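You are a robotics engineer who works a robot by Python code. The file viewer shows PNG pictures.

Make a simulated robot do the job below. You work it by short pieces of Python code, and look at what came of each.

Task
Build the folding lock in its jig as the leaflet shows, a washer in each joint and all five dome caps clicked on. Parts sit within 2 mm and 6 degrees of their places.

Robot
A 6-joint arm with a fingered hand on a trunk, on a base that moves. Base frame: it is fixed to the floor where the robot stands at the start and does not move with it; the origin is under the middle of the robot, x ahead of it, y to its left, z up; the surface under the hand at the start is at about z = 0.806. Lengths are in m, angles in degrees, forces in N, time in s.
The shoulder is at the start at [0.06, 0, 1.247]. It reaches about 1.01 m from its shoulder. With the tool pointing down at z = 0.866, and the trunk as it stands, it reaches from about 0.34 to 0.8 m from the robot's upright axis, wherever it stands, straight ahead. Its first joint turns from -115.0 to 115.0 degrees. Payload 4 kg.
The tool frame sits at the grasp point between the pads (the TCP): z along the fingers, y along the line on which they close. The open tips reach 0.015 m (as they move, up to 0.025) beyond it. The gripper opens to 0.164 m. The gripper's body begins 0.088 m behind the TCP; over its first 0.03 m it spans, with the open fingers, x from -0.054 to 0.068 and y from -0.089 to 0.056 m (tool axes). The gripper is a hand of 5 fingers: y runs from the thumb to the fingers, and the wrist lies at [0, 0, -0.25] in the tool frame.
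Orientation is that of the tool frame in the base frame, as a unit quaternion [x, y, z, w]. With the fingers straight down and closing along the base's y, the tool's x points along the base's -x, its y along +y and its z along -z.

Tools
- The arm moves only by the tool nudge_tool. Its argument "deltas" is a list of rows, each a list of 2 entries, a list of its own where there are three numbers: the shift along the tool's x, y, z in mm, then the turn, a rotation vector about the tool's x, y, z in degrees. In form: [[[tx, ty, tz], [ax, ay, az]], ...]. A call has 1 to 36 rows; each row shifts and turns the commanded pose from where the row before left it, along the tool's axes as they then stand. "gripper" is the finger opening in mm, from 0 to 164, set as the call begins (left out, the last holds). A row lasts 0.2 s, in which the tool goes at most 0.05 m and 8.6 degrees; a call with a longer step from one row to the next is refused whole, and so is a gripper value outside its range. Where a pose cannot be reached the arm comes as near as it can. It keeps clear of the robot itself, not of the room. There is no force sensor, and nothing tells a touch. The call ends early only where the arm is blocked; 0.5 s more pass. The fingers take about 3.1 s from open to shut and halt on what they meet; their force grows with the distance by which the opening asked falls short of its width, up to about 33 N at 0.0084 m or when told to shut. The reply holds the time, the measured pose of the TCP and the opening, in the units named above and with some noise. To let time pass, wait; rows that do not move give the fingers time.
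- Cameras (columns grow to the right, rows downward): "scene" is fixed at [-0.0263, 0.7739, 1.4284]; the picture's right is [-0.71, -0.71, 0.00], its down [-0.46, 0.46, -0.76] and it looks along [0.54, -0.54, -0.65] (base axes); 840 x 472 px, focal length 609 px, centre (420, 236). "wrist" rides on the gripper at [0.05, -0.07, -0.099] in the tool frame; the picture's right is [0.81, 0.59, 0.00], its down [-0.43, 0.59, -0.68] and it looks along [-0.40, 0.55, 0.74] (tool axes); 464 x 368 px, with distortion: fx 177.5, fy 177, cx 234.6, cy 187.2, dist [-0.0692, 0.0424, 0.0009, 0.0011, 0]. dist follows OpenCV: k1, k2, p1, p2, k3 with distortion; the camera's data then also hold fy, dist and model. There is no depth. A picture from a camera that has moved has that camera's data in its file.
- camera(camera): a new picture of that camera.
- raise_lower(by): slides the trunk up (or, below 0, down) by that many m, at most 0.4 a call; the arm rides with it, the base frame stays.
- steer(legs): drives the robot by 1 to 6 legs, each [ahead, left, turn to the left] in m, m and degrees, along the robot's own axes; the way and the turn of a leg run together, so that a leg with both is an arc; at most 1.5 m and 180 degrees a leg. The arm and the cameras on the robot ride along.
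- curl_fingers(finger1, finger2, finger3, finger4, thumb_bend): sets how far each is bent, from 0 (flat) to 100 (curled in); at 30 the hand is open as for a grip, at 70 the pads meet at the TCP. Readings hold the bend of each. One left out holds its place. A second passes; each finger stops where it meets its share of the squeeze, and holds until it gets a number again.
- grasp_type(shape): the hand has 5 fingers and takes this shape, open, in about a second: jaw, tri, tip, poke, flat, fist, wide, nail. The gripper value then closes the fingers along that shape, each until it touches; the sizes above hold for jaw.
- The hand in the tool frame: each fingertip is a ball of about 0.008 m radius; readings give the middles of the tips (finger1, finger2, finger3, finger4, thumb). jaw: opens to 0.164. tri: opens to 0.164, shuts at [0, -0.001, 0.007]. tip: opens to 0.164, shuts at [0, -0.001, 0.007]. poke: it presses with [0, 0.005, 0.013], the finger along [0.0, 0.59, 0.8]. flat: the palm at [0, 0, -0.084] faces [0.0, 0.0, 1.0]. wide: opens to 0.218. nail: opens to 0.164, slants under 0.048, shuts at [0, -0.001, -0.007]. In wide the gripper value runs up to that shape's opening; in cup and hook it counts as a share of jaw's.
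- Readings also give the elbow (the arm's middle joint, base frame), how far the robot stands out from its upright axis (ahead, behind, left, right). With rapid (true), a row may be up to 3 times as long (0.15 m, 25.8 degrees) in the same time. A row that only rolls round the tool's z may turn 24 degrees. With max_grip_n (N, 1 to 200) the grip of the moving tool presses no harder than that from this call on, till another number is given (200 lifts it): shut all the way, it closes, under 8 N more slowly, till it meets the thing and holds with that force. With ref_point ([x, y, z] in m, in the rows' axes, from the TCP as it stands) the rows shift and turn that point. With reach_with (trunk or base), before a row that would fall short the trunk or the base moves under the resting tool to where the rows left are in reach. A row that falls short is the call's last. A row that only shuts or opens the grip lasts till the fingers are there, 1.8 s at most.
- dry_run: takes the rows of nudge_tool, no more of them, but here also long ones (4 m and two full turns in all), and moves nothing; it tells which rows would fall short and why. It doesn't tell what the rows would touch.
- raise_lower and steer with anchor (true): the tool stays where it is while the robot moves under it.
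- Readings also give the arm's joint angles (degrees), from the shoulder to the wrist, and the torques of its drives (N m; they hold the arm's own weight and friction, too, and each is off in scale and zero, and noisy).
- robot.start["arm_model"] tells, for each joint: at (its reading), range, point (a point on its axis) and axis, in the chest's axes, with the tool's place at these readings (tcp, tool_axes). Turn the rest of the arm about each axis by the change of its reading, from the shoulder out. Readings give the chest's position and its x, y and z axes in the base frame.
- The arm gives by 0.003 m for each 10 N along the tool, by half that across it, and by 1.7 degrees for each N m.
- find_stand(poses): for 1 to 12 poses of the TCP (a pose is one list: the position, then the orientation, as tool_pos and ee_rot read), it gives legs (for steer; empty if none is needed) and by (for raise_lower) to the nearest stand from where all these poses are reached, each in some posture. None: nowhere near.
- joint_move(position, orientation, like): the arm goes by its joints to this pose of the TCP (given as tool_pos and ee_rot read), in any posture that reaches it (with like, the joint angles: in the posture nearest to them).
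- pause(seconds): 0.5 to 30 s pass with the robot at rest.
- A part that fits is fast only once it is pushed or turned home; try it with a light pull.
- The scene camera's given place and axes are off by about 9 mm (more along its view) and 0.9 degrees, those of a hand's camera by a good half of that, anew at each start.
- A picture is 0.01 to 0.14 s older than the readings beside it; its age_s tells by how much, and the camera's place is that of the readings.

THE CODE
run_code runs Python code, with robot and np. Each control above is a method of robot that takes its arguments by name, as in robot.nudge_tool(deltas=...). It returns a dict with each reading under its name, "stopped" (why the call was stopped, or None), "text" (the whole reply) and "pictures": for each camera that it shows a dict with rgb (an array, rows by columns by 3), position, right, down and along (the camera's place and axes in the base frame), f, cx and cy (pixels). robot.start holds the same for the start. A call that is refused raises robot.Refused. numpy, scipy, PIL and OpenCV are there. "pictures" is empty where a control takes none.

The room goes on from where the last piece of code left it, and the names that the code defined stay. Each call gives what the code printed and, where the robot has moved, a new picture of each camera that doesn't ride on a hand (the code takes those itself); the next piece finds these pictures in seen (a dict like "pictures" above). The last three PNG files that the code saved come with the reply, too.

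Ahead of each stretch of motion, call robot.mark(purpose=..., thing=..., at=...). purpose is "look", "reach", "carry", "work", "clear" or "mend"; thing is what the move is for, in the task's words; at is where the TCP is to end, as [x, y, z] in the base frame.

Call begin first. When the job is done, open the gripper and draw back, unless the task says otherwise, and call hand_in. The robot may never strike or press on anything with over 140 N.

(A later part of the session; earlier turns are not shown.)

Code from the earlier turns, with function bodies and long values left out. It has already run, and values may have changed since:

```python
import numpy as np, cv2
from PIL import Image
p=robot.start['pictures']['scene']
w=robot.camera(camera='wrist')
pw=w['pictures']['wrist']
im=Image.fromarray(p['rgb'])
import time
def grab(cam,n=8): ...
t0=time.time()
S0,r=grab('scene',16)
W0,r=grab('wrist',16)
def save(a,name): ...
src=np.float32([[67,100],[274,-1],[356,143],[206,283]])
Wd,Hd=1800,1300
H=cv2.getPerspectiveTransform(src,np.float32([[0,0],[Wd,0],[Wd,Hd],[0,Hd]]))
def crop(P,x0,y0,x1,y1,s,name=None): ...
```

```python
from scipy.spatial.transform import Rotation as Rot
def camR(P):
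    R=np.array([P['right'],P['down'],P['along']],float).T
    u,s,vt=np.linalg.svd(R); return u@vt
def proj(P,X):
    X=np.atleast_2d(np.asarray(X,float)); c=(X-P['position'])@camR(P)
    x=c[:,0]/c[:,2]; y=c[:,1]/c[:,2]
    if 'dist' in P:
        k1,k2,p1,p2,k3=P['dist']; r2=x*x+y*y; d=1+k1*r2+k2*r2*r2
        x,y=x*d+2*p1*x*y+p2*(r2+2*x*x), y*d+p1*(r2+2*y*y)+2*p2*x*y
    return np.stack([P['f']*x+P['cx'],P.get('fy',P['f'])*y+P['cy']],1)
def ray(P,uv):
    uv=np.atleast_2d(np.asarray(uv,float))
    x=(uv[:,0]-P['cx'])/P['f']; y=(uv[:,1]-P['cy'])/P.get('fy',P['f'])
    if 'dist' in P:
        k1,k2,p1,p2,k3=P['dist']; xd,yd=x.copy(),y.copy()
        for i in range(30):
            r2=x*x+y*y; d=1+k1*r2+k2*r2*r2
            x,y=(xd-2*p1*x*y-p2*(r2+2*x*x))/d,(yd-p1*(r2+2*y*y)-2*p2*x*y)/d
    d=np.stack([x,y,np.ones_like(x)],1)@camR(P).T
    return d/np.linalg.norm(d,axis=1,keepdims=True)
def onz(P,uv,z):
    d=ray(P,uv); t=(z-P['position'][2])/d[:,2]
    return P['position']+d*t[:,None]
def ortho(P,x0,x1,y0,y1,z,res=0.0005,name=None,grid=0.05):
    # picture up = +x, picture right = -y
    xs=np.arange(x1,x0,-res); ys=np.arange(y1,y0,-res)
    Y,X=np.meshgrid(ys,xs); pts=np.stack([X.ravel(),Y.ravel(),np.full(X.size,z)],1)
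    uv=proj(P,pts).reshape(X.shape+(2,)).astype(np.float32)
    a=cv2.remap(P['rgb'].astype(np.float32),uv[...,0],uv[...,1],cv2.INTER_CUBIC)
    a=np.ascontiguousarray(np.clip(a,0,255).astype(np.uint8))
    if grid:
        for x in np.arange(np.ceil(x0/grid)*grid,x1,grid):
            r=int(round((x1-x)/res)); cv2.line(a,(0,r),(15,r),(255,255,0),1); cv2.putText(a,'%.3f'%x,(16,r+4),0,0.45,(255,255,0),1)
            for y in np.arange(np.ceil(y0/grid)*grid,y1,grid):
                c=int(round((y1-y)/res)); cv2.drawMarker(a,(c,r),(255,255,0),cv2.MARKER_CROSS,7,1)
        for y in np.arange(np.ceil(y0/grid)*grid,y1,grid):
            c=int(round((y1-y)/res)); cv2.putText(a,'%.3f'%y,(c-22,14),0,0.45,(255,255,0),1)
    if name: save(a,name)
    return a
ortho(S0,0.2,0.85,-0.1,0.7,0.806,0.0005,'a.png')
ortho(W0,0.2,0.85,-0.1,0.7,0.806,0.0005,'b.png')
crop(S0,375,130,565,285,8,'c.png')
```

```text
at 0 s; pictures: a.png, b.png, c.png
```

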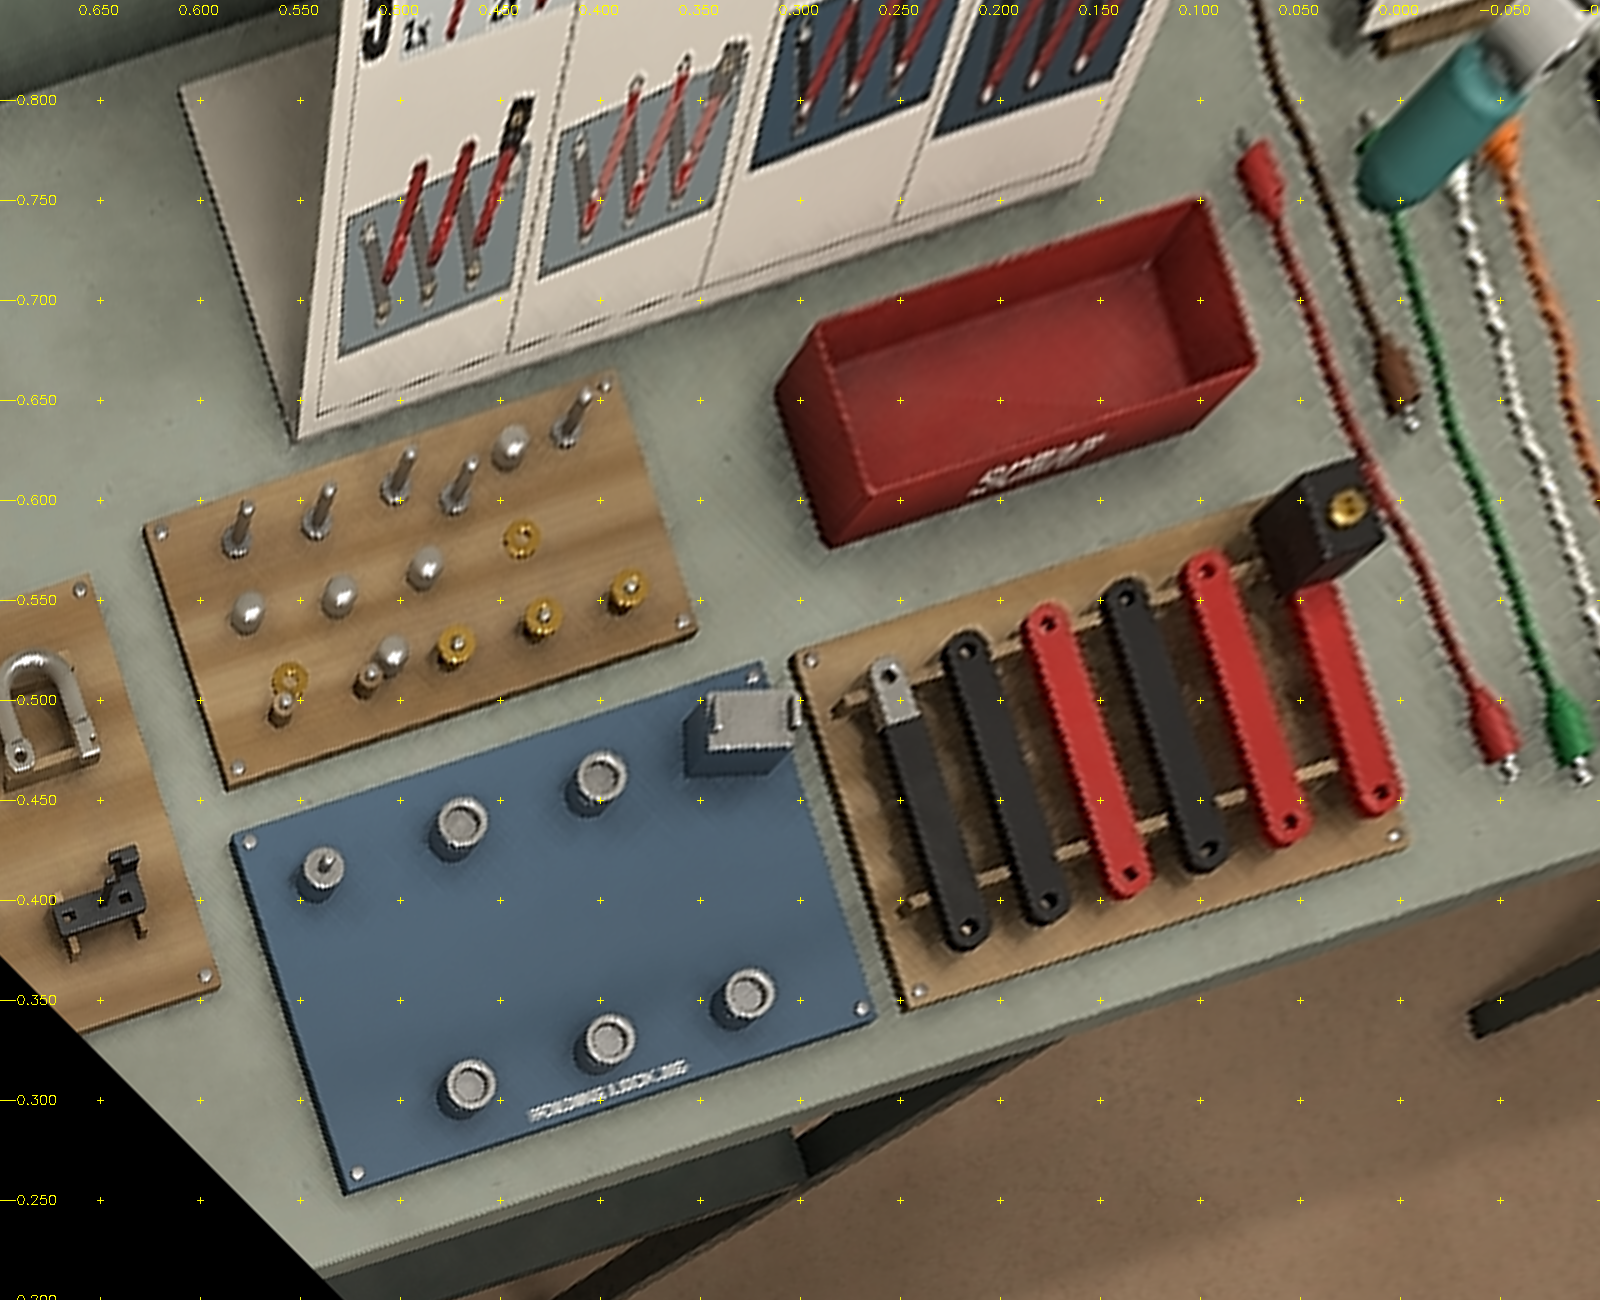

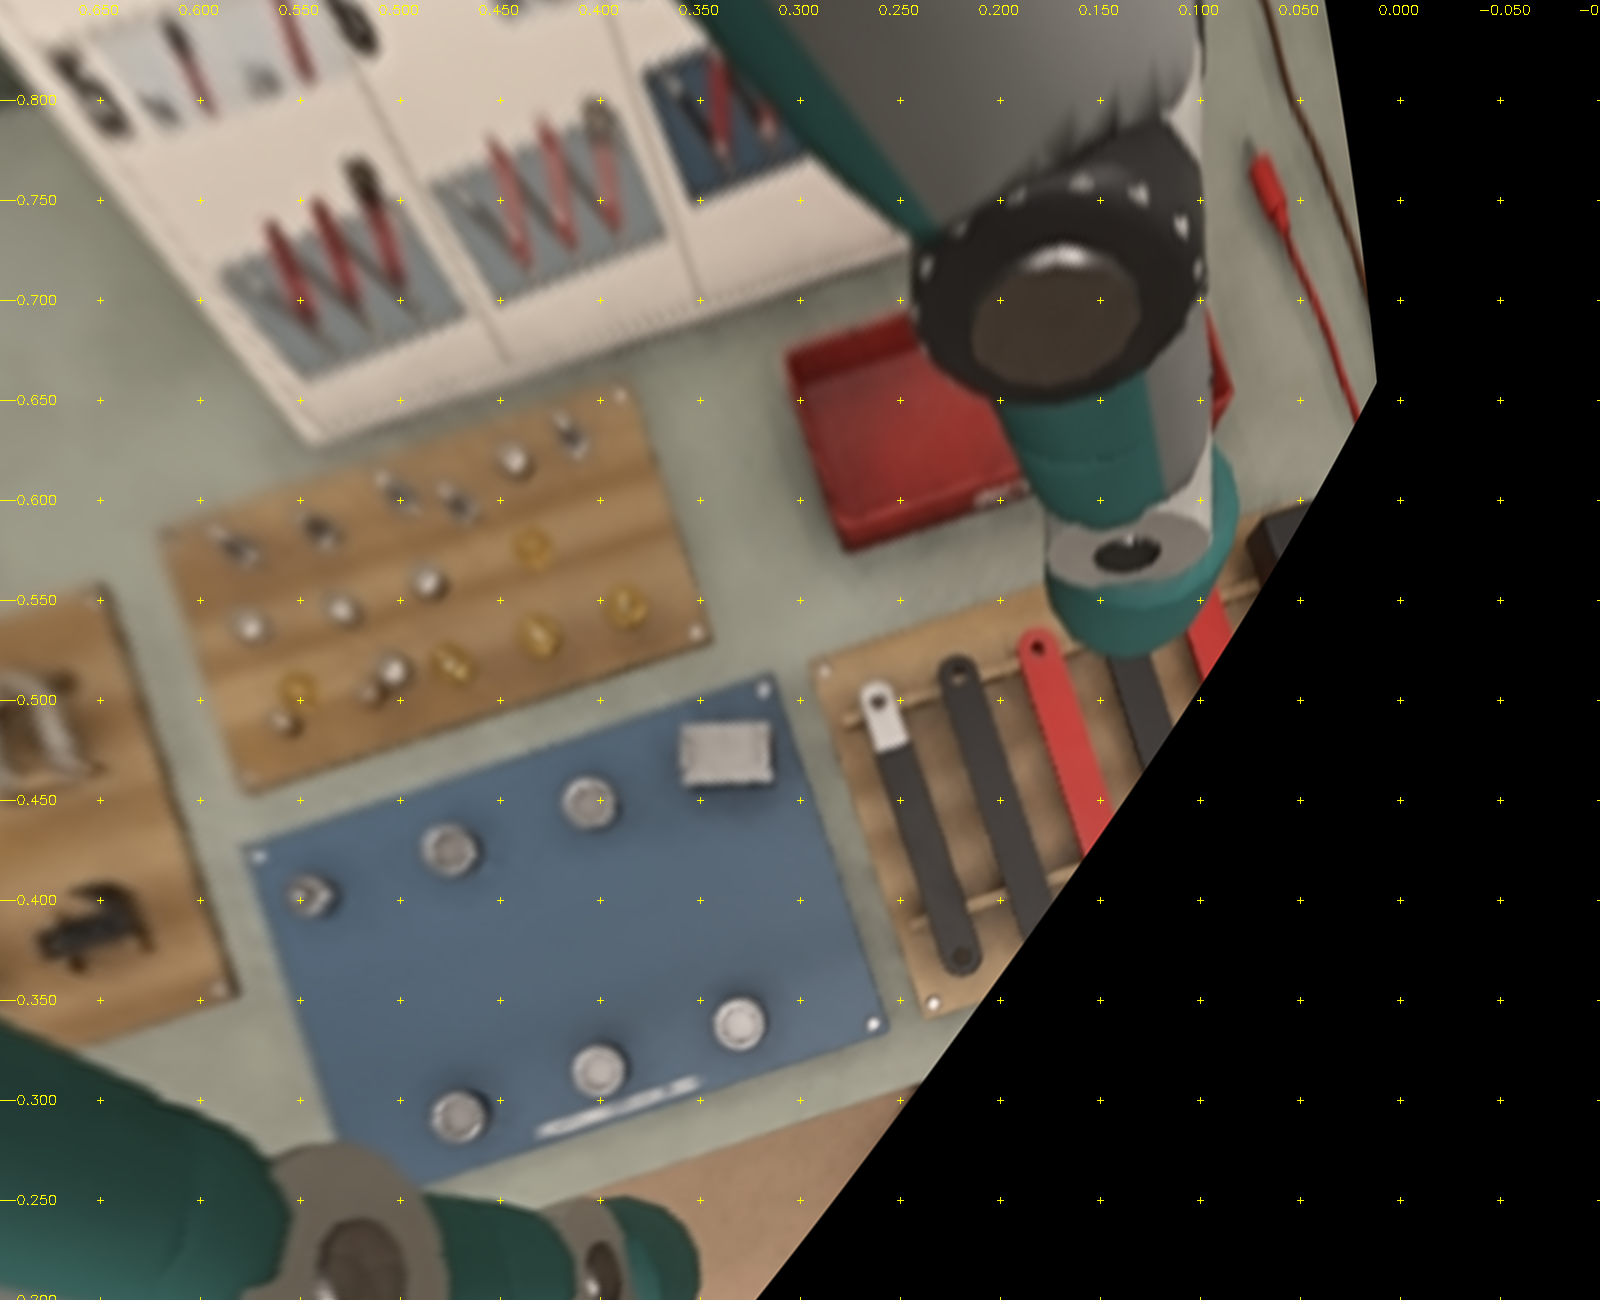

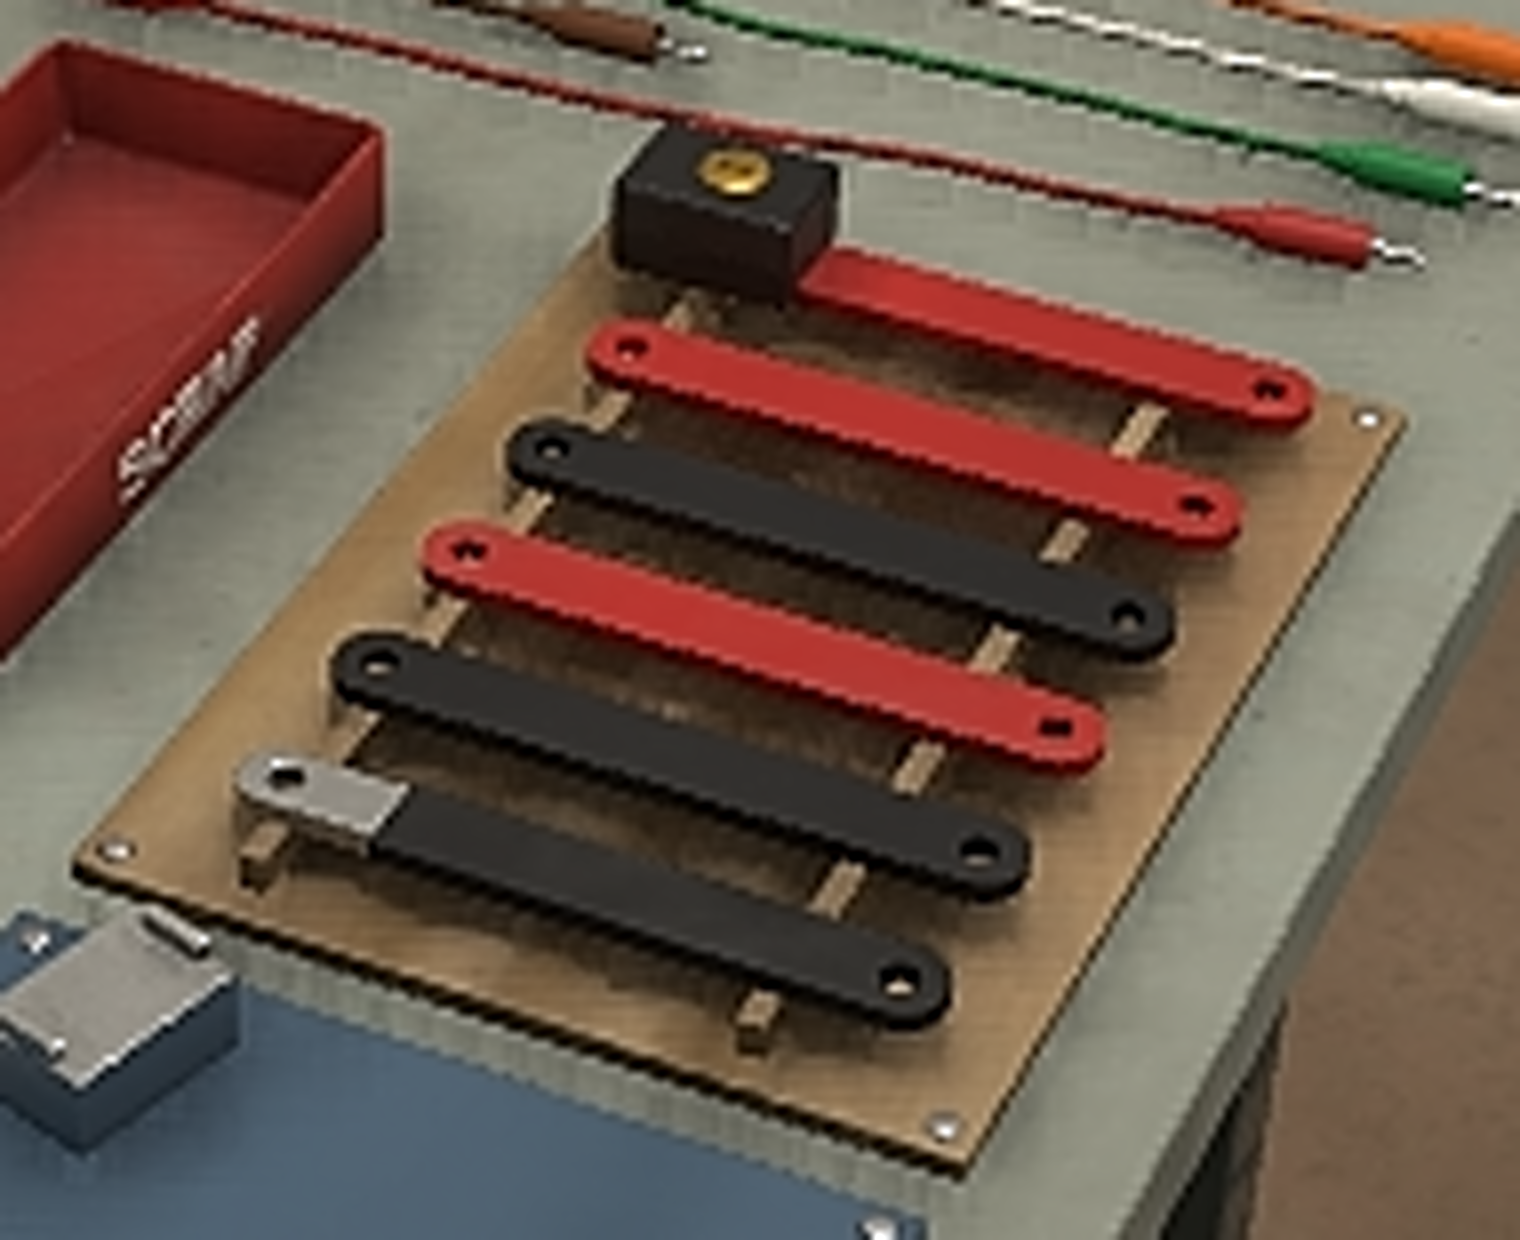

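```python
for i in range(5):
    r=robot.camera(camera='wrist'); p=r['pictures']['wrist']; print(p['position'],p['right'],p['along'],p['age_s'])
print(r['text'], r['taken'])
print(robot.find_stand(poses=[[0.575,0.58,0.83,0,1,0,0],[0.63,0.415,0.83,0,1,0,0],[0.29,0.47,0.83,0,1,0,0],[0.335,0.335,0.83,0,1,0,0],[0.5,0.04,0.83,0,1,0,0]]))
print([m for m in dir(robot) if not m.startswith('_')])
crop(S0,320,0,540,130,7,'a.png')
crop(W0,0,0,464,368,3,'b.png')
import os; print(os.cpu_count())
```

```text
[0.3655 0.2423 1.2314] [-8.091e-01  5.876e-01 -7.000e-04] [ 0.398   0.547  -0.7365] 0.022
[0.3655 0.2423 1.2314] [-8.091e-01  5.876e-01 -7.000e-04] [ 0.398   0.547  -0.7365] 0.022
[0.3655 0.2423 1.2314] [-8.091e-01  5.876e-01 -7.000e-04] [ 0.398   0.547  -0.7365] 0.022
[0.3655 0.2423 1.2314] [-8.091e-01  5.876e-01 -7.000e-04] [ 0.398   0.547  -0.7365] 0.022
[0.3655 0.2423 1.2314] [-8.091e-01  5.876e-01 -7.000e-04] [ 0.398   0.547  -0.7365] 0.022
taken 
{'stopped': None, 'text': 'legs: [[0.075, 0.15, 0.0]]\nby: 0.0', 'legs': [[0.075, 0.15, 0.0]], 'by': 0.0, 'pictures': {}}
['Refused', 'start']
2
at 0 s; pictures: scene, a.png, b.png
```

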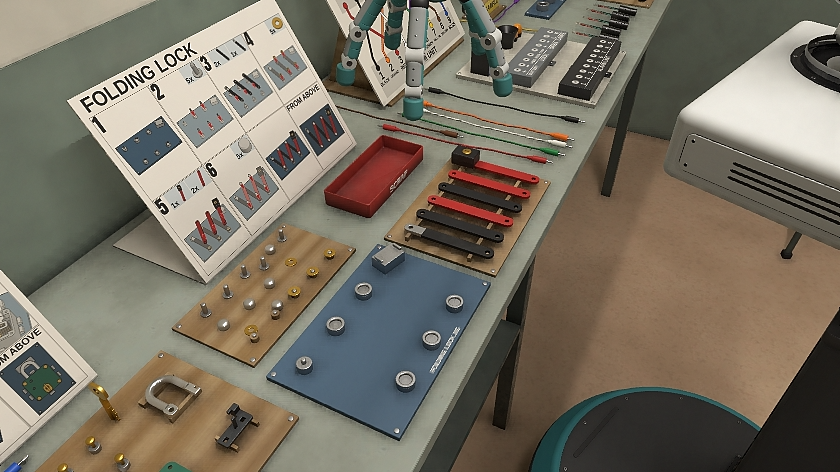

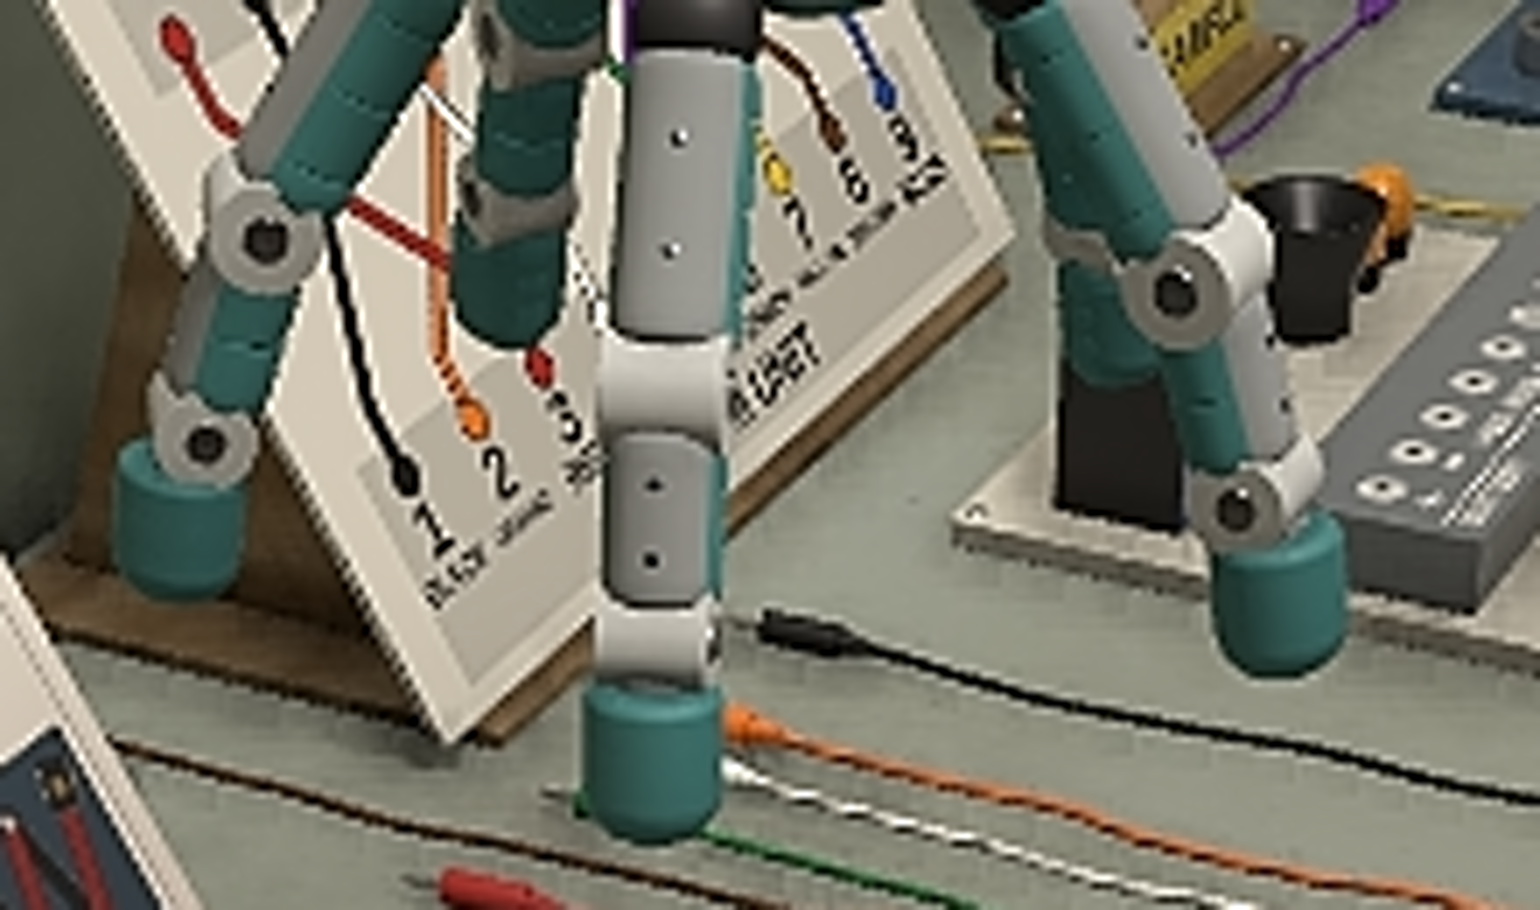

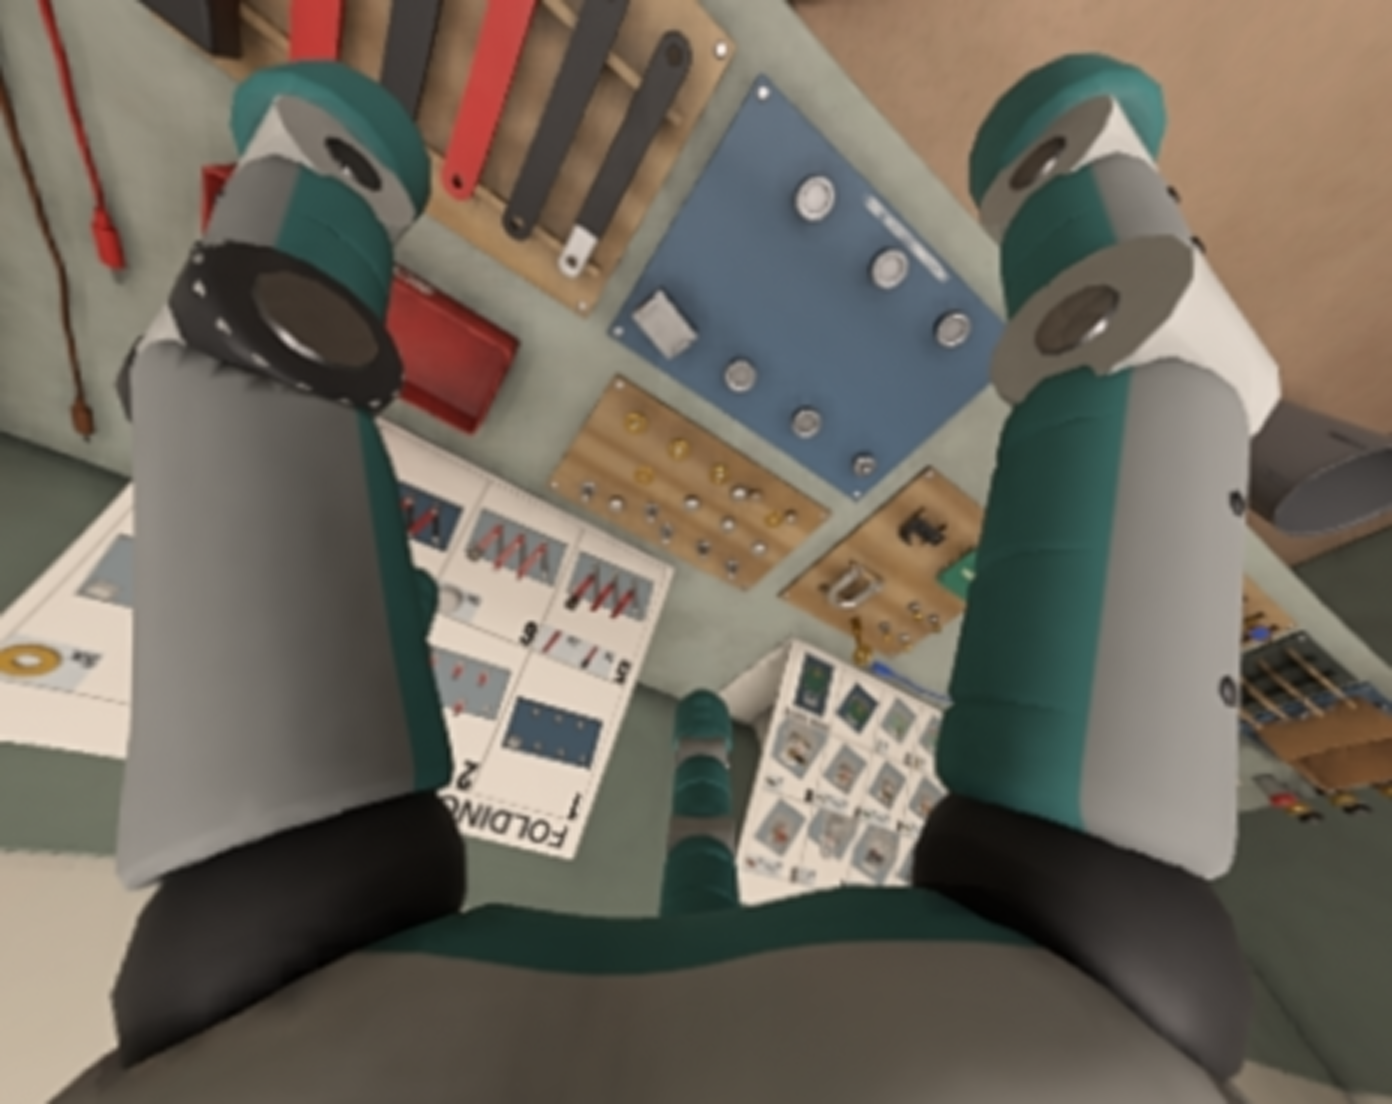

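```python
LOG=[]; VIEWS={}
def keep(r,tag=''):
    d={k:v for k,v in r.items() if k not in('pictures',)}; d['tag']=tag; LOG.append(d); return d
keep(robot.start,'start')
def snap(name,nw=6,ns=3):
    W,_=grab('wrist',nw); S,_=grab('scene',ns)
    W.pop('all'); S.pop('all')
    VIEWS[name]=dict(W=W,S=S,r=LOG[-1]); return W,S
VIEWS['v0']=dict(W=W0,S=S0,r=LOG[-1])
robot.mark(purpose='reach',thing='first pin on the parts board (stand that reaches all parts)',at=[0.357,0.492,1.133])
r=robot.steer(legs=[[-0.06,0.18,0.0]]); keep(r,'steer'); print(r['text'])
W1,S1=snap('v1',10,4)
print(W1['position'],W1['right'],W1['along'])
crop(W1,0,0,464,368,3,'b.png')
```

```text
t: 1.9
tool_pos: [0.3564, 0.4905, 1.133]
ee_rot: [0.0, 1.0, 0.0, -0.001]
opening: 0.1639
shape: jaw
bend: [30.0, 30.0, 30.0, 30.0, 30.0]
fingertips: [[0.0851, -0.0266, 0.0068], [0.053, 0.0724, 0.0074], [-0.0527, 0.0734, 0.0078], [-0.0854, -0.0277, 0.007], [0.0005, -0.0897, 0.0075]]
joint angles: [-41.0, 12.7, 0.0, 112.0, 0.1, 55.2, -49.0]
joint torques: [0.68, -15.34, -0.27, -11.35, -0.09, 0.05, -0.1]
elbow: [0.0878, 0.2572, 1.5843]
trunk travel left (down, up): [-0.775, 0.215]
robot x, y, heading: [-0.0592, 0.1821, -0.1]
stands out: [0.513, 0.337, 0.394, 0.314]
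chest position: [-0.0579, 0.1831, 1.2461]
chest axes: [[1.0, -0.0001, -0.0011], [0.0001, 1.0, -0.0011], [0.0011, 0.0011, 1.0]]
[0.3068 0.4203 1.2302] [-8.098e-01  5.867e-01 -3.000e-04] [ 0.3971  0.5476 -0.7365]
at 2 s; pictures: scene, b.png
```

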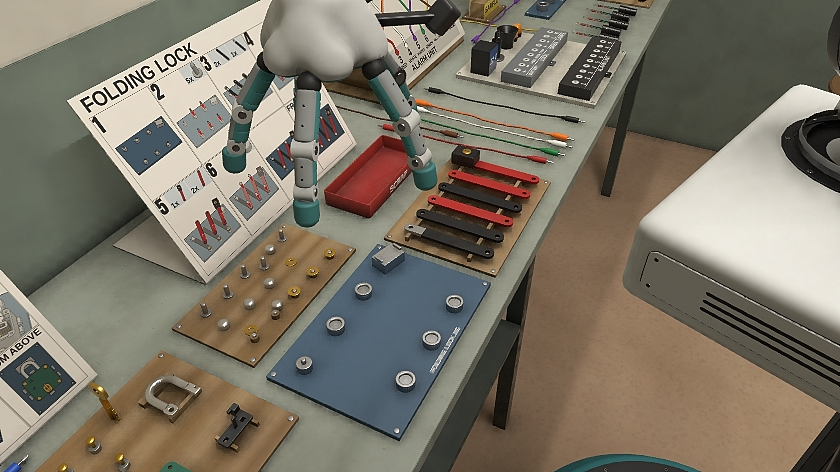

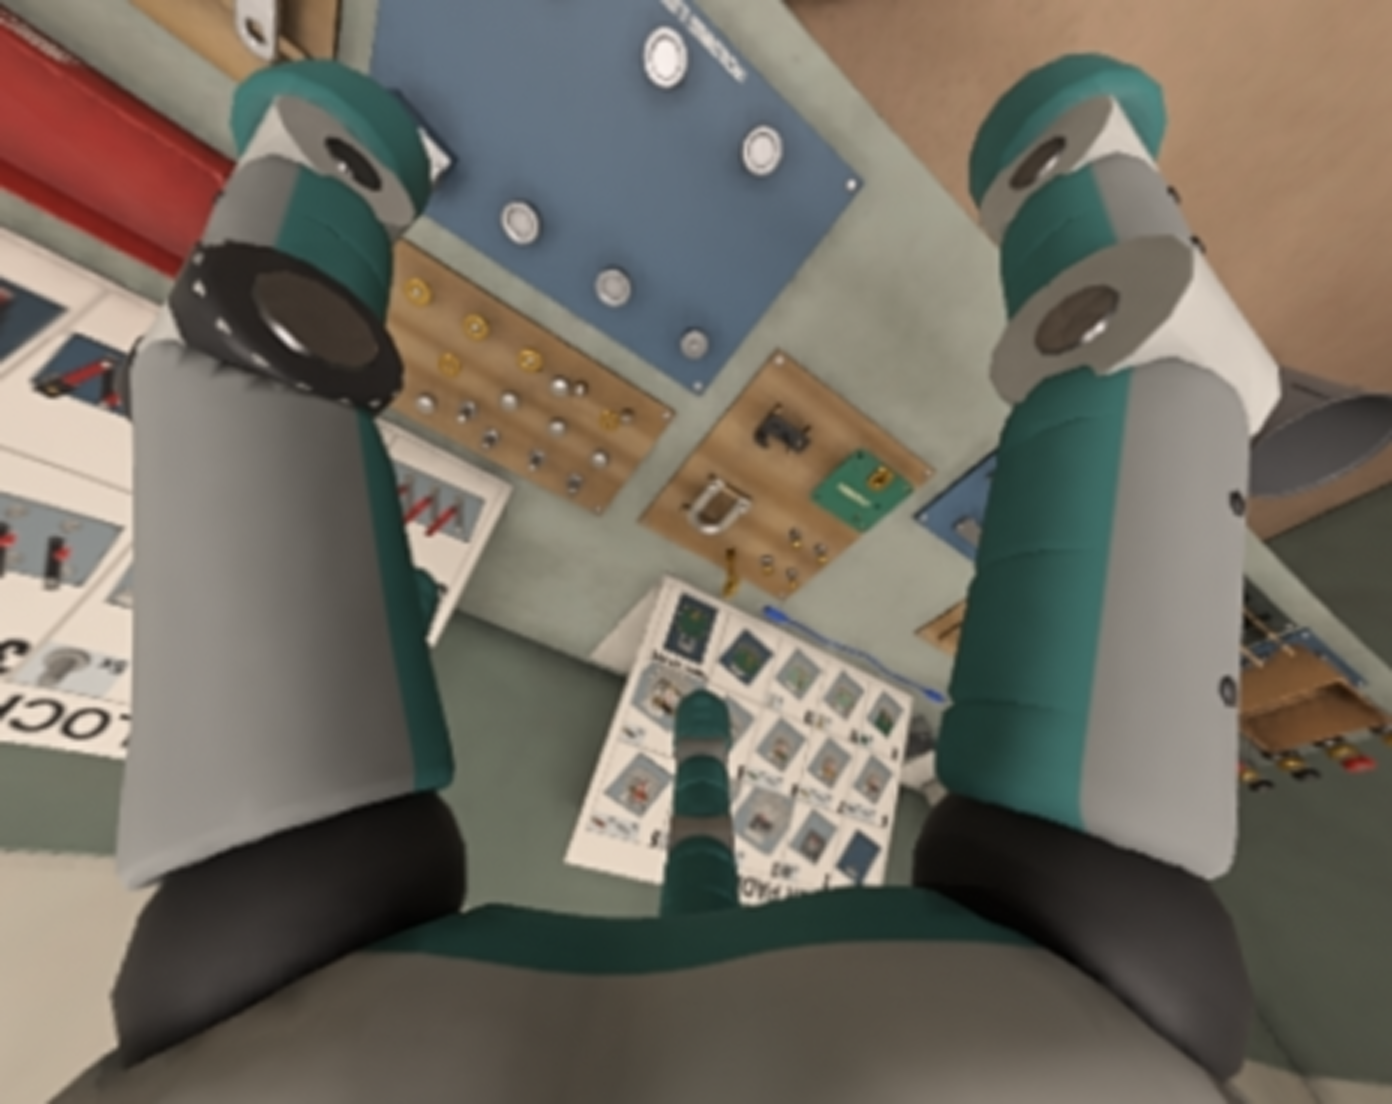

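```python
def Ryaw(a):
    # tool straight down, tool y pointing at azimuth a (deg)
    a=np.radians(a); y=np.array([np.cos(a),np.sin(a),0]); z=np.array([0,0,-1.]); return np.stack([np.cross(y,z),y,z],1)
CMD={'p':np.array([0.3568,0.4912,1.1325]),'R':Ryaw(90)}
def plan(wps,vmax=40,amax=14,rmax=7.5,blend=0.02,vend=None):
    # wps: list of (p,R or None); speeds in mm per row
    ps=[CMD['p'].copy()]; Rs=[CMD['R'].copy()]
    for p,R in wps:
        ps.append(np.array(p,float)); Rs.append(Rs[-1] if R is None else R)
    def interp(i,t):
        rv=Rot.from_matrix(Rs[i].T@Rs[i+1]).as_rotvec()
        return ps[i]+(ps[i+1]-ps[i])*t, Rs[i]@Rot.from_rotvec(rv*t).as_matrix()
    n=len(ps)-1; L=[max(np.linalg.norm(ps[i+1]-ps[i]),1e-9) for i in range(n)]
    dense=[]
    for i in range(n):
        a=0 if i==0 else min(blend,L[i]/2,L[i-1]/2)/L[i]
        b=1 if i==n-1 else 1-min(blend,L[i]/2,L[i+1]/2)/L[i]
        for t in np.linspace(a,b,60): dense.append(interp(i,t))
        if i<n-1:
            a2=min(blend,L[i]/2,L[i+1]/2)/L[i+1]
            for s in np.linspace(0,1,30)[1:-1]:
                pa,Ra=interp(i,b+(1-b)*s); pb,Rb=interp(i+1,a2*s)
                dense.append((pa*(1-s)+pb*s, Ra@Rot.from_rotvec(Rot.from_matrix(Ra.T@Rb).as_rotvec()*s).as_matrix()))
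    P=np.array([d[0] for d in dense]); RR=Rot.from_matrix([d[1] for d in dense])
    ds=np.maximum(np.linalg.norm(np.diff(P,axis=0),axis=1)*1000,np.degrees((RR[:-1].inv()*RR[1:]).magnitude())*vmax/rmax)+1e-9
    s=np.concatenate([[0],np.cumsum(ds)]); T=s[-1]
    ve=amax*0.5 if vend is None else vend
    ss=np.linspace(0,T,400); v=np.minimum(vmax,np.minimum(np.sqrt((amax*0.5)**2+2*amax*ss),np.sqrt(ve**2+2*amax*(T-ss))))
    tt=np.concatenate([[0],np.cumsum(np.diff(ss)/(0.5*(v[1:]+v[:-1])))]); N=max(1,int(np.ceil(tt[-1])))
    sk=np.interp(np.linspace(0,tt[-1],N+1)[1:],tt,ss); sk[-1]=T
    from scipy.spatial.transform import Slerp
    sl=Slerp(s,RR)
    return [(np.array([np.interp(x,s,P[:,j]) for j in range(3)]),sl(x).as_matrix()) for x in sk]
def torows(poses):
    p,R=CMD['p'],CMD['R']; rows=[]
    for q,Q in poses:
        rows.append([[float(x) for x in R.T@(q-p)*1000],[float(x) for x in np.degrees(Rot.from_matrix(R.T@Q).as_rotvec())]]); p,R=q,Q
    return rows
def run(poses,tag='',**kw):
    rows=torows(poses); r=robot.nudge_tool(deltas=rows,**kw)
    CMD['p'],CMD['R']=poses[-1][0].copy(),poses[-1][1].copy()
    d=keep(r,tag); d['cp']=CMD['p'].copy(); d['cR']=CMD['R'].copy()
    e=(np.array(r['tool_pos'])-CMD['p'])*1000; er=np.degrees((Rot.from_quat(r['ee_rot'])*Rot.from_matrix(CMD['R']).inv()).as_rotvec())
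    print(tag,'rows',len(rows),'t',r['t'],'stopped',r['stopped'],'cmd',CMD['p'].round(4),'err mm',e.round(1),'deg',er.round(2),'open',r['opening'],'trunk',r['trunk travel left (down, up)'][1])
    return r
def go(wps,tag='',gripper=None,max_grip_n=None,**kw):
    k={}
    if gripper is not None:k['gripper']=gripper
    if max_grip_n is not None:k['max_grip_n']=max_grip_n
    return run(plan(wps,**kw),tag,**k)
LOG[-1]['cp']=CMD['p'].copy(); LOG[-1]['cR']=CMD['R'].copy()
A0=18.6
print(robot.dry_run(deltas=torows([(np.array([0.46,0.53,0.98]),Ryaw(A0)),(np.array([0.572,0.578,0.89]),Ryaw(A0)),(np.array([0.572,0.578,0.82]),Ryaw(A0)),(np.array([0.63,0.415,0.82]),Ryaw(A0)),(np.array([0.29,0.47,0.82]),Ryaw(A0)),(np.array([0.335,0.335,0.82]),Ryaw(A0)),(np.array([0.5,0.04,0.82]),Ryaw(A0))]))['text'])
robot.mark(purpose='reach',thing='first pin',at=[0.572,0.578,0.83])
r=robot.grasp_type(shape='tri'); keep(r,'tri'); print(r['text'])
r=go([([0.46,0.53,0.98],Ryaw(A0))],'toward pin 1',gripper=20)
print(r['text']); print(r['pictures'].keys())
W2,S2=snap('v2',10,4)
crop(W2,0,0,464,368,3,'b.png')
```

```text
every row is in reach
fingertips at the last pose, as now bent (base frame): [[0.444, 0.111, 0.814], [0.55, 0.113, 0.814], [0.584, 0.012, 0.814], [0.498, -0.05, 0.814], [0.413, 0.011, 0.814]]
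t: 2.8
tool_pos: [0.3551, 0.4923, 1.1323]
ee_rot: [0.0, 1.0, 0.0, -0.001]
opening: 0.1639
shape: tri
bend: [9.0, 30.0, 30.0, 9.0, 25.0]
fingertips: [[0.1096, -0.0353, -0.0078], [0.053, 0.0724, 0.0074], [-0.0527, 0.0734, 0.0078], [-0.1103, -0.0347, -0.0077], [0.0005, -0.0897, 0.0075]]
joint angles: [-41.0, 12.9, 0.0, 111.9, 0.0, 55.2, -49.0]
joint torques: [1.45, -15.67, -0.48, -11.21, -0.07, -0.01, -0.12]
elbow: [0.0857, 0.258, 1.5791]
trunk travel left (down, up): [-0.775, 0.215]
robot x, y, heading: [-0.0593, 0.1822, -0.1]
stands out: [0.538, 0.337, 0.396, 0.313]
chest position: [-0.0586, 0.184, 1.2466]
chest axes: [[1.0, -0.0001, -0.0008], [0.0001, 1.0, -0.0019], [0.0008, 0.0019, 1.0]]
toward pin 1 rows 12 t 6.3 stopped None cmd [0.46 0.53 0.98] err mm [-3.2 -0.5  1.7] deg [-0.16 -0.03 -0.05] open 0.0191 trunk 0.215
t: 6.3
tool_pos: [0.4568, 0.5295, 0.9817]
ee_rot: [0.584, 0.812, -0.001, 0.001]
opening: 0.0191
shape: tri
bend: [0.0, 66.0, 66.0, 0.0, 65.0]
fingertips: [[0.1113, -0.0377, -0.0102], [0.0108, 0.0142, 0.0061], [-0.0105, 0.0128, 0.0054], [-0.1131, -0.0381, -0.0103], [-0.0002, -0.0182, 0.0069]]
joint angles: [-37.2, 40.4, 0.0, 94.3, 0.1, 45.3, 18.7]
joint torques: [1.6, -22.5, -0.38, -10.15, -0.01, -0.08, -0.17]
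elbow: [0.205, 0.3368, 1.489]
joints allow a turn about the tool's z of: [150.0, -190.0]
trunk travel left (down, up): [-0.775, 0.215]
robot x, y, heading: [-0.0593, 0.1822, -0.1]
stands out: [0.58, 0.337, 0.457, 0.313]
chest position: [-0.0574, 0.1832, 1.2462]
chest axes: [[1.0, -0.0001, -0.0014], [0.0001, 1.0, -0.0022], [0.0014, 0.0022, 1.0]]
dict_keys([])
at 6 s; pictures: scene, b.png
```

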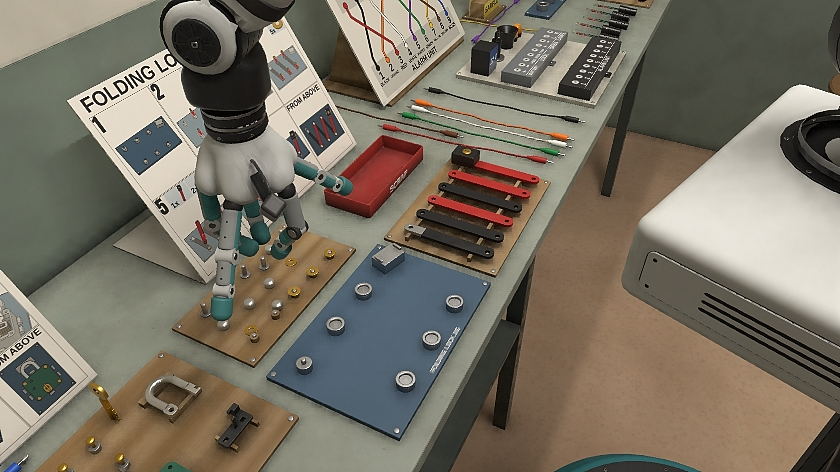

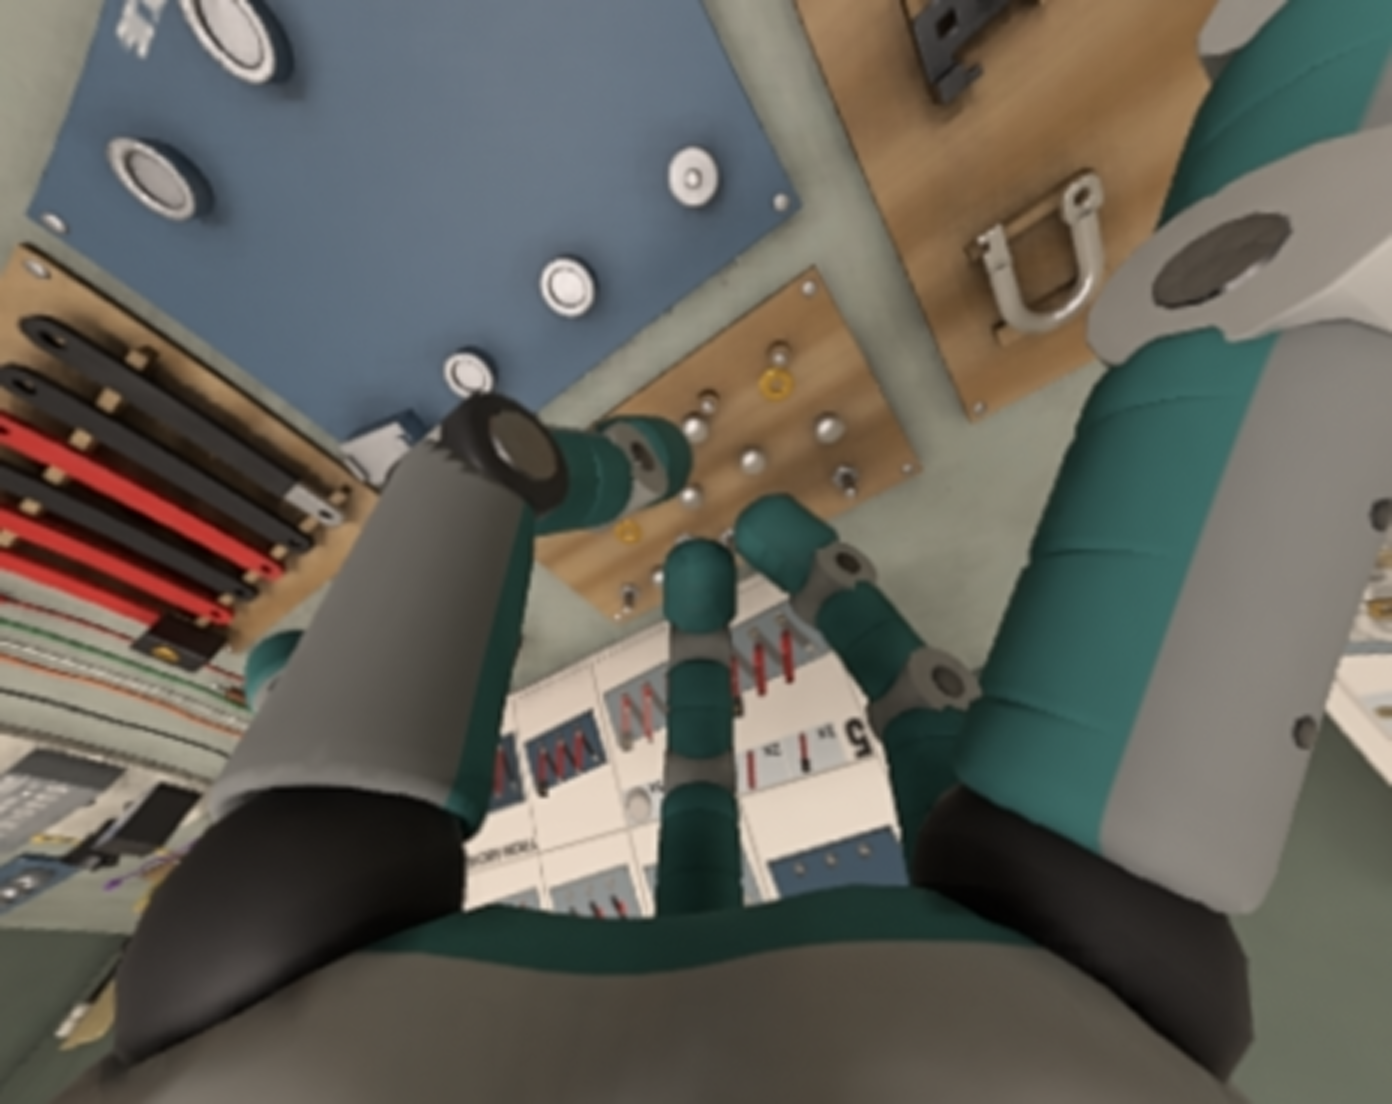

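```python
def zoom(P,x0,y0,x1,y1,s,name=None,curves=(),pts=(),tick=10,gain=1.0):
    x0,y0,x1,y1=[int(round(v)) for v in (x0,y0,x1,y1)]
    M=np.float32([[s,0,-x0*s+(s-1)/2],[0,s,-y0*s+(s-1)/2]])
    a=cv2.warpAffine(P['rgb'].astype(np.float32),M,(int((x1-x0)*s),int((y1-y0)*s)),flags=cv2.INTER_CUBIC)
    a=np.ascontiguousarray(np.clip(a*gain,0,255).astype(np.uint8))
    f=lambda uv:(np.asarray(uv)-[x0,y0])*s+(s-1)/2
    for c in curves:
        col=(0,255,0)
        if isinstance(c,tuple): c,col=c
        cv2.polylines(a,[np.clip(np.round(f(c)*16),-1e8,1e8).astype(np.int32)],False,col,1,cv2.LINE_AA,4)
    for q in pts:
        col=(255,0,255)
        if isinstance(q,tuple): q,col=q
        for z in np.atleast_2d(q):
            cv2.circle(a,tuple(int(v) for v in np.clip(np.round(f(z)*16),-1e8,1e8)),24,col,-1,cv2.LINE_AA,4)
    if tick:
        for x in range(int(np.ceil(x0/tick)*tick),x1,tick):
            c=int(f([x,0])[0]); cv2.line(a,(c,0),(c,8),(255,255,0),1); cv2.putText(a,str(x),(c-12,20),0,0.4,(255,255,0),1)
        for y in range(int(np.ceil(y0/tick)*tick),y1,tick):
            c=int(f([0,y])[1]); cv2.line(a,(0,c),(8,c),(255,255,0),1); cv2.putText(a,str(y),(10,c+4),0,0.4,(255,255,0),1)
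    if name: save(a,name)
    return a
zoom(W2,130,40,330,220,8,'a.png')
a=np.hstack([zoom(S0,195,275,245,325,16),zoom(S0,320,305,370,355,16)])
b=np.hstack([zoom(S0,235,295,285,345,16),zoom(S0,380,355,430,405,16)])
save(np.vstack([a,b]),'b.png')
print(W2['position'],W2['right'],W2['down'],W2['along'])
for n in ('v0','v1','v2'):
    W=VIEWS[n]['W']; r=VIEWS[n]['r']; R=Rot.from_quat(r['ee_rot']).as_matrix()
    print((R.T@(W['position']-r['tool_pos'])).round(4),(R.T@camR(W)).T.round(4).tolist())
```

```text
[0.3751 0.5558 1.0795] [ 0.3     0.9539 -0.0025] [ 0.7036 -0.2196  0.6759] [ 0.6442 -0.2045 -0.7371]
[ 0.0512 -0.0698 -0.0987] [[0.8091, 0.5876, 0.0008], [-0.4323, 0.5962, -0.6765], [-0.398, 0.547, 0.7365]]
[ 0.0498 -0.0702 -0.0971] [[0.8098, 0.5867, 0.002], [-0.4306, 0.5966, -0.6773], [-0.3985, 0.5476, 0.7357]]
[ 0.0507 -0.0691 -0.0979] [[0.8089, 0.5879, -0.0001], [-0.4339, 0.5969, -0.6749], [-0.3968, 0.546, 0.7379]]
at 6 s; pictures: a.png, b.png
```

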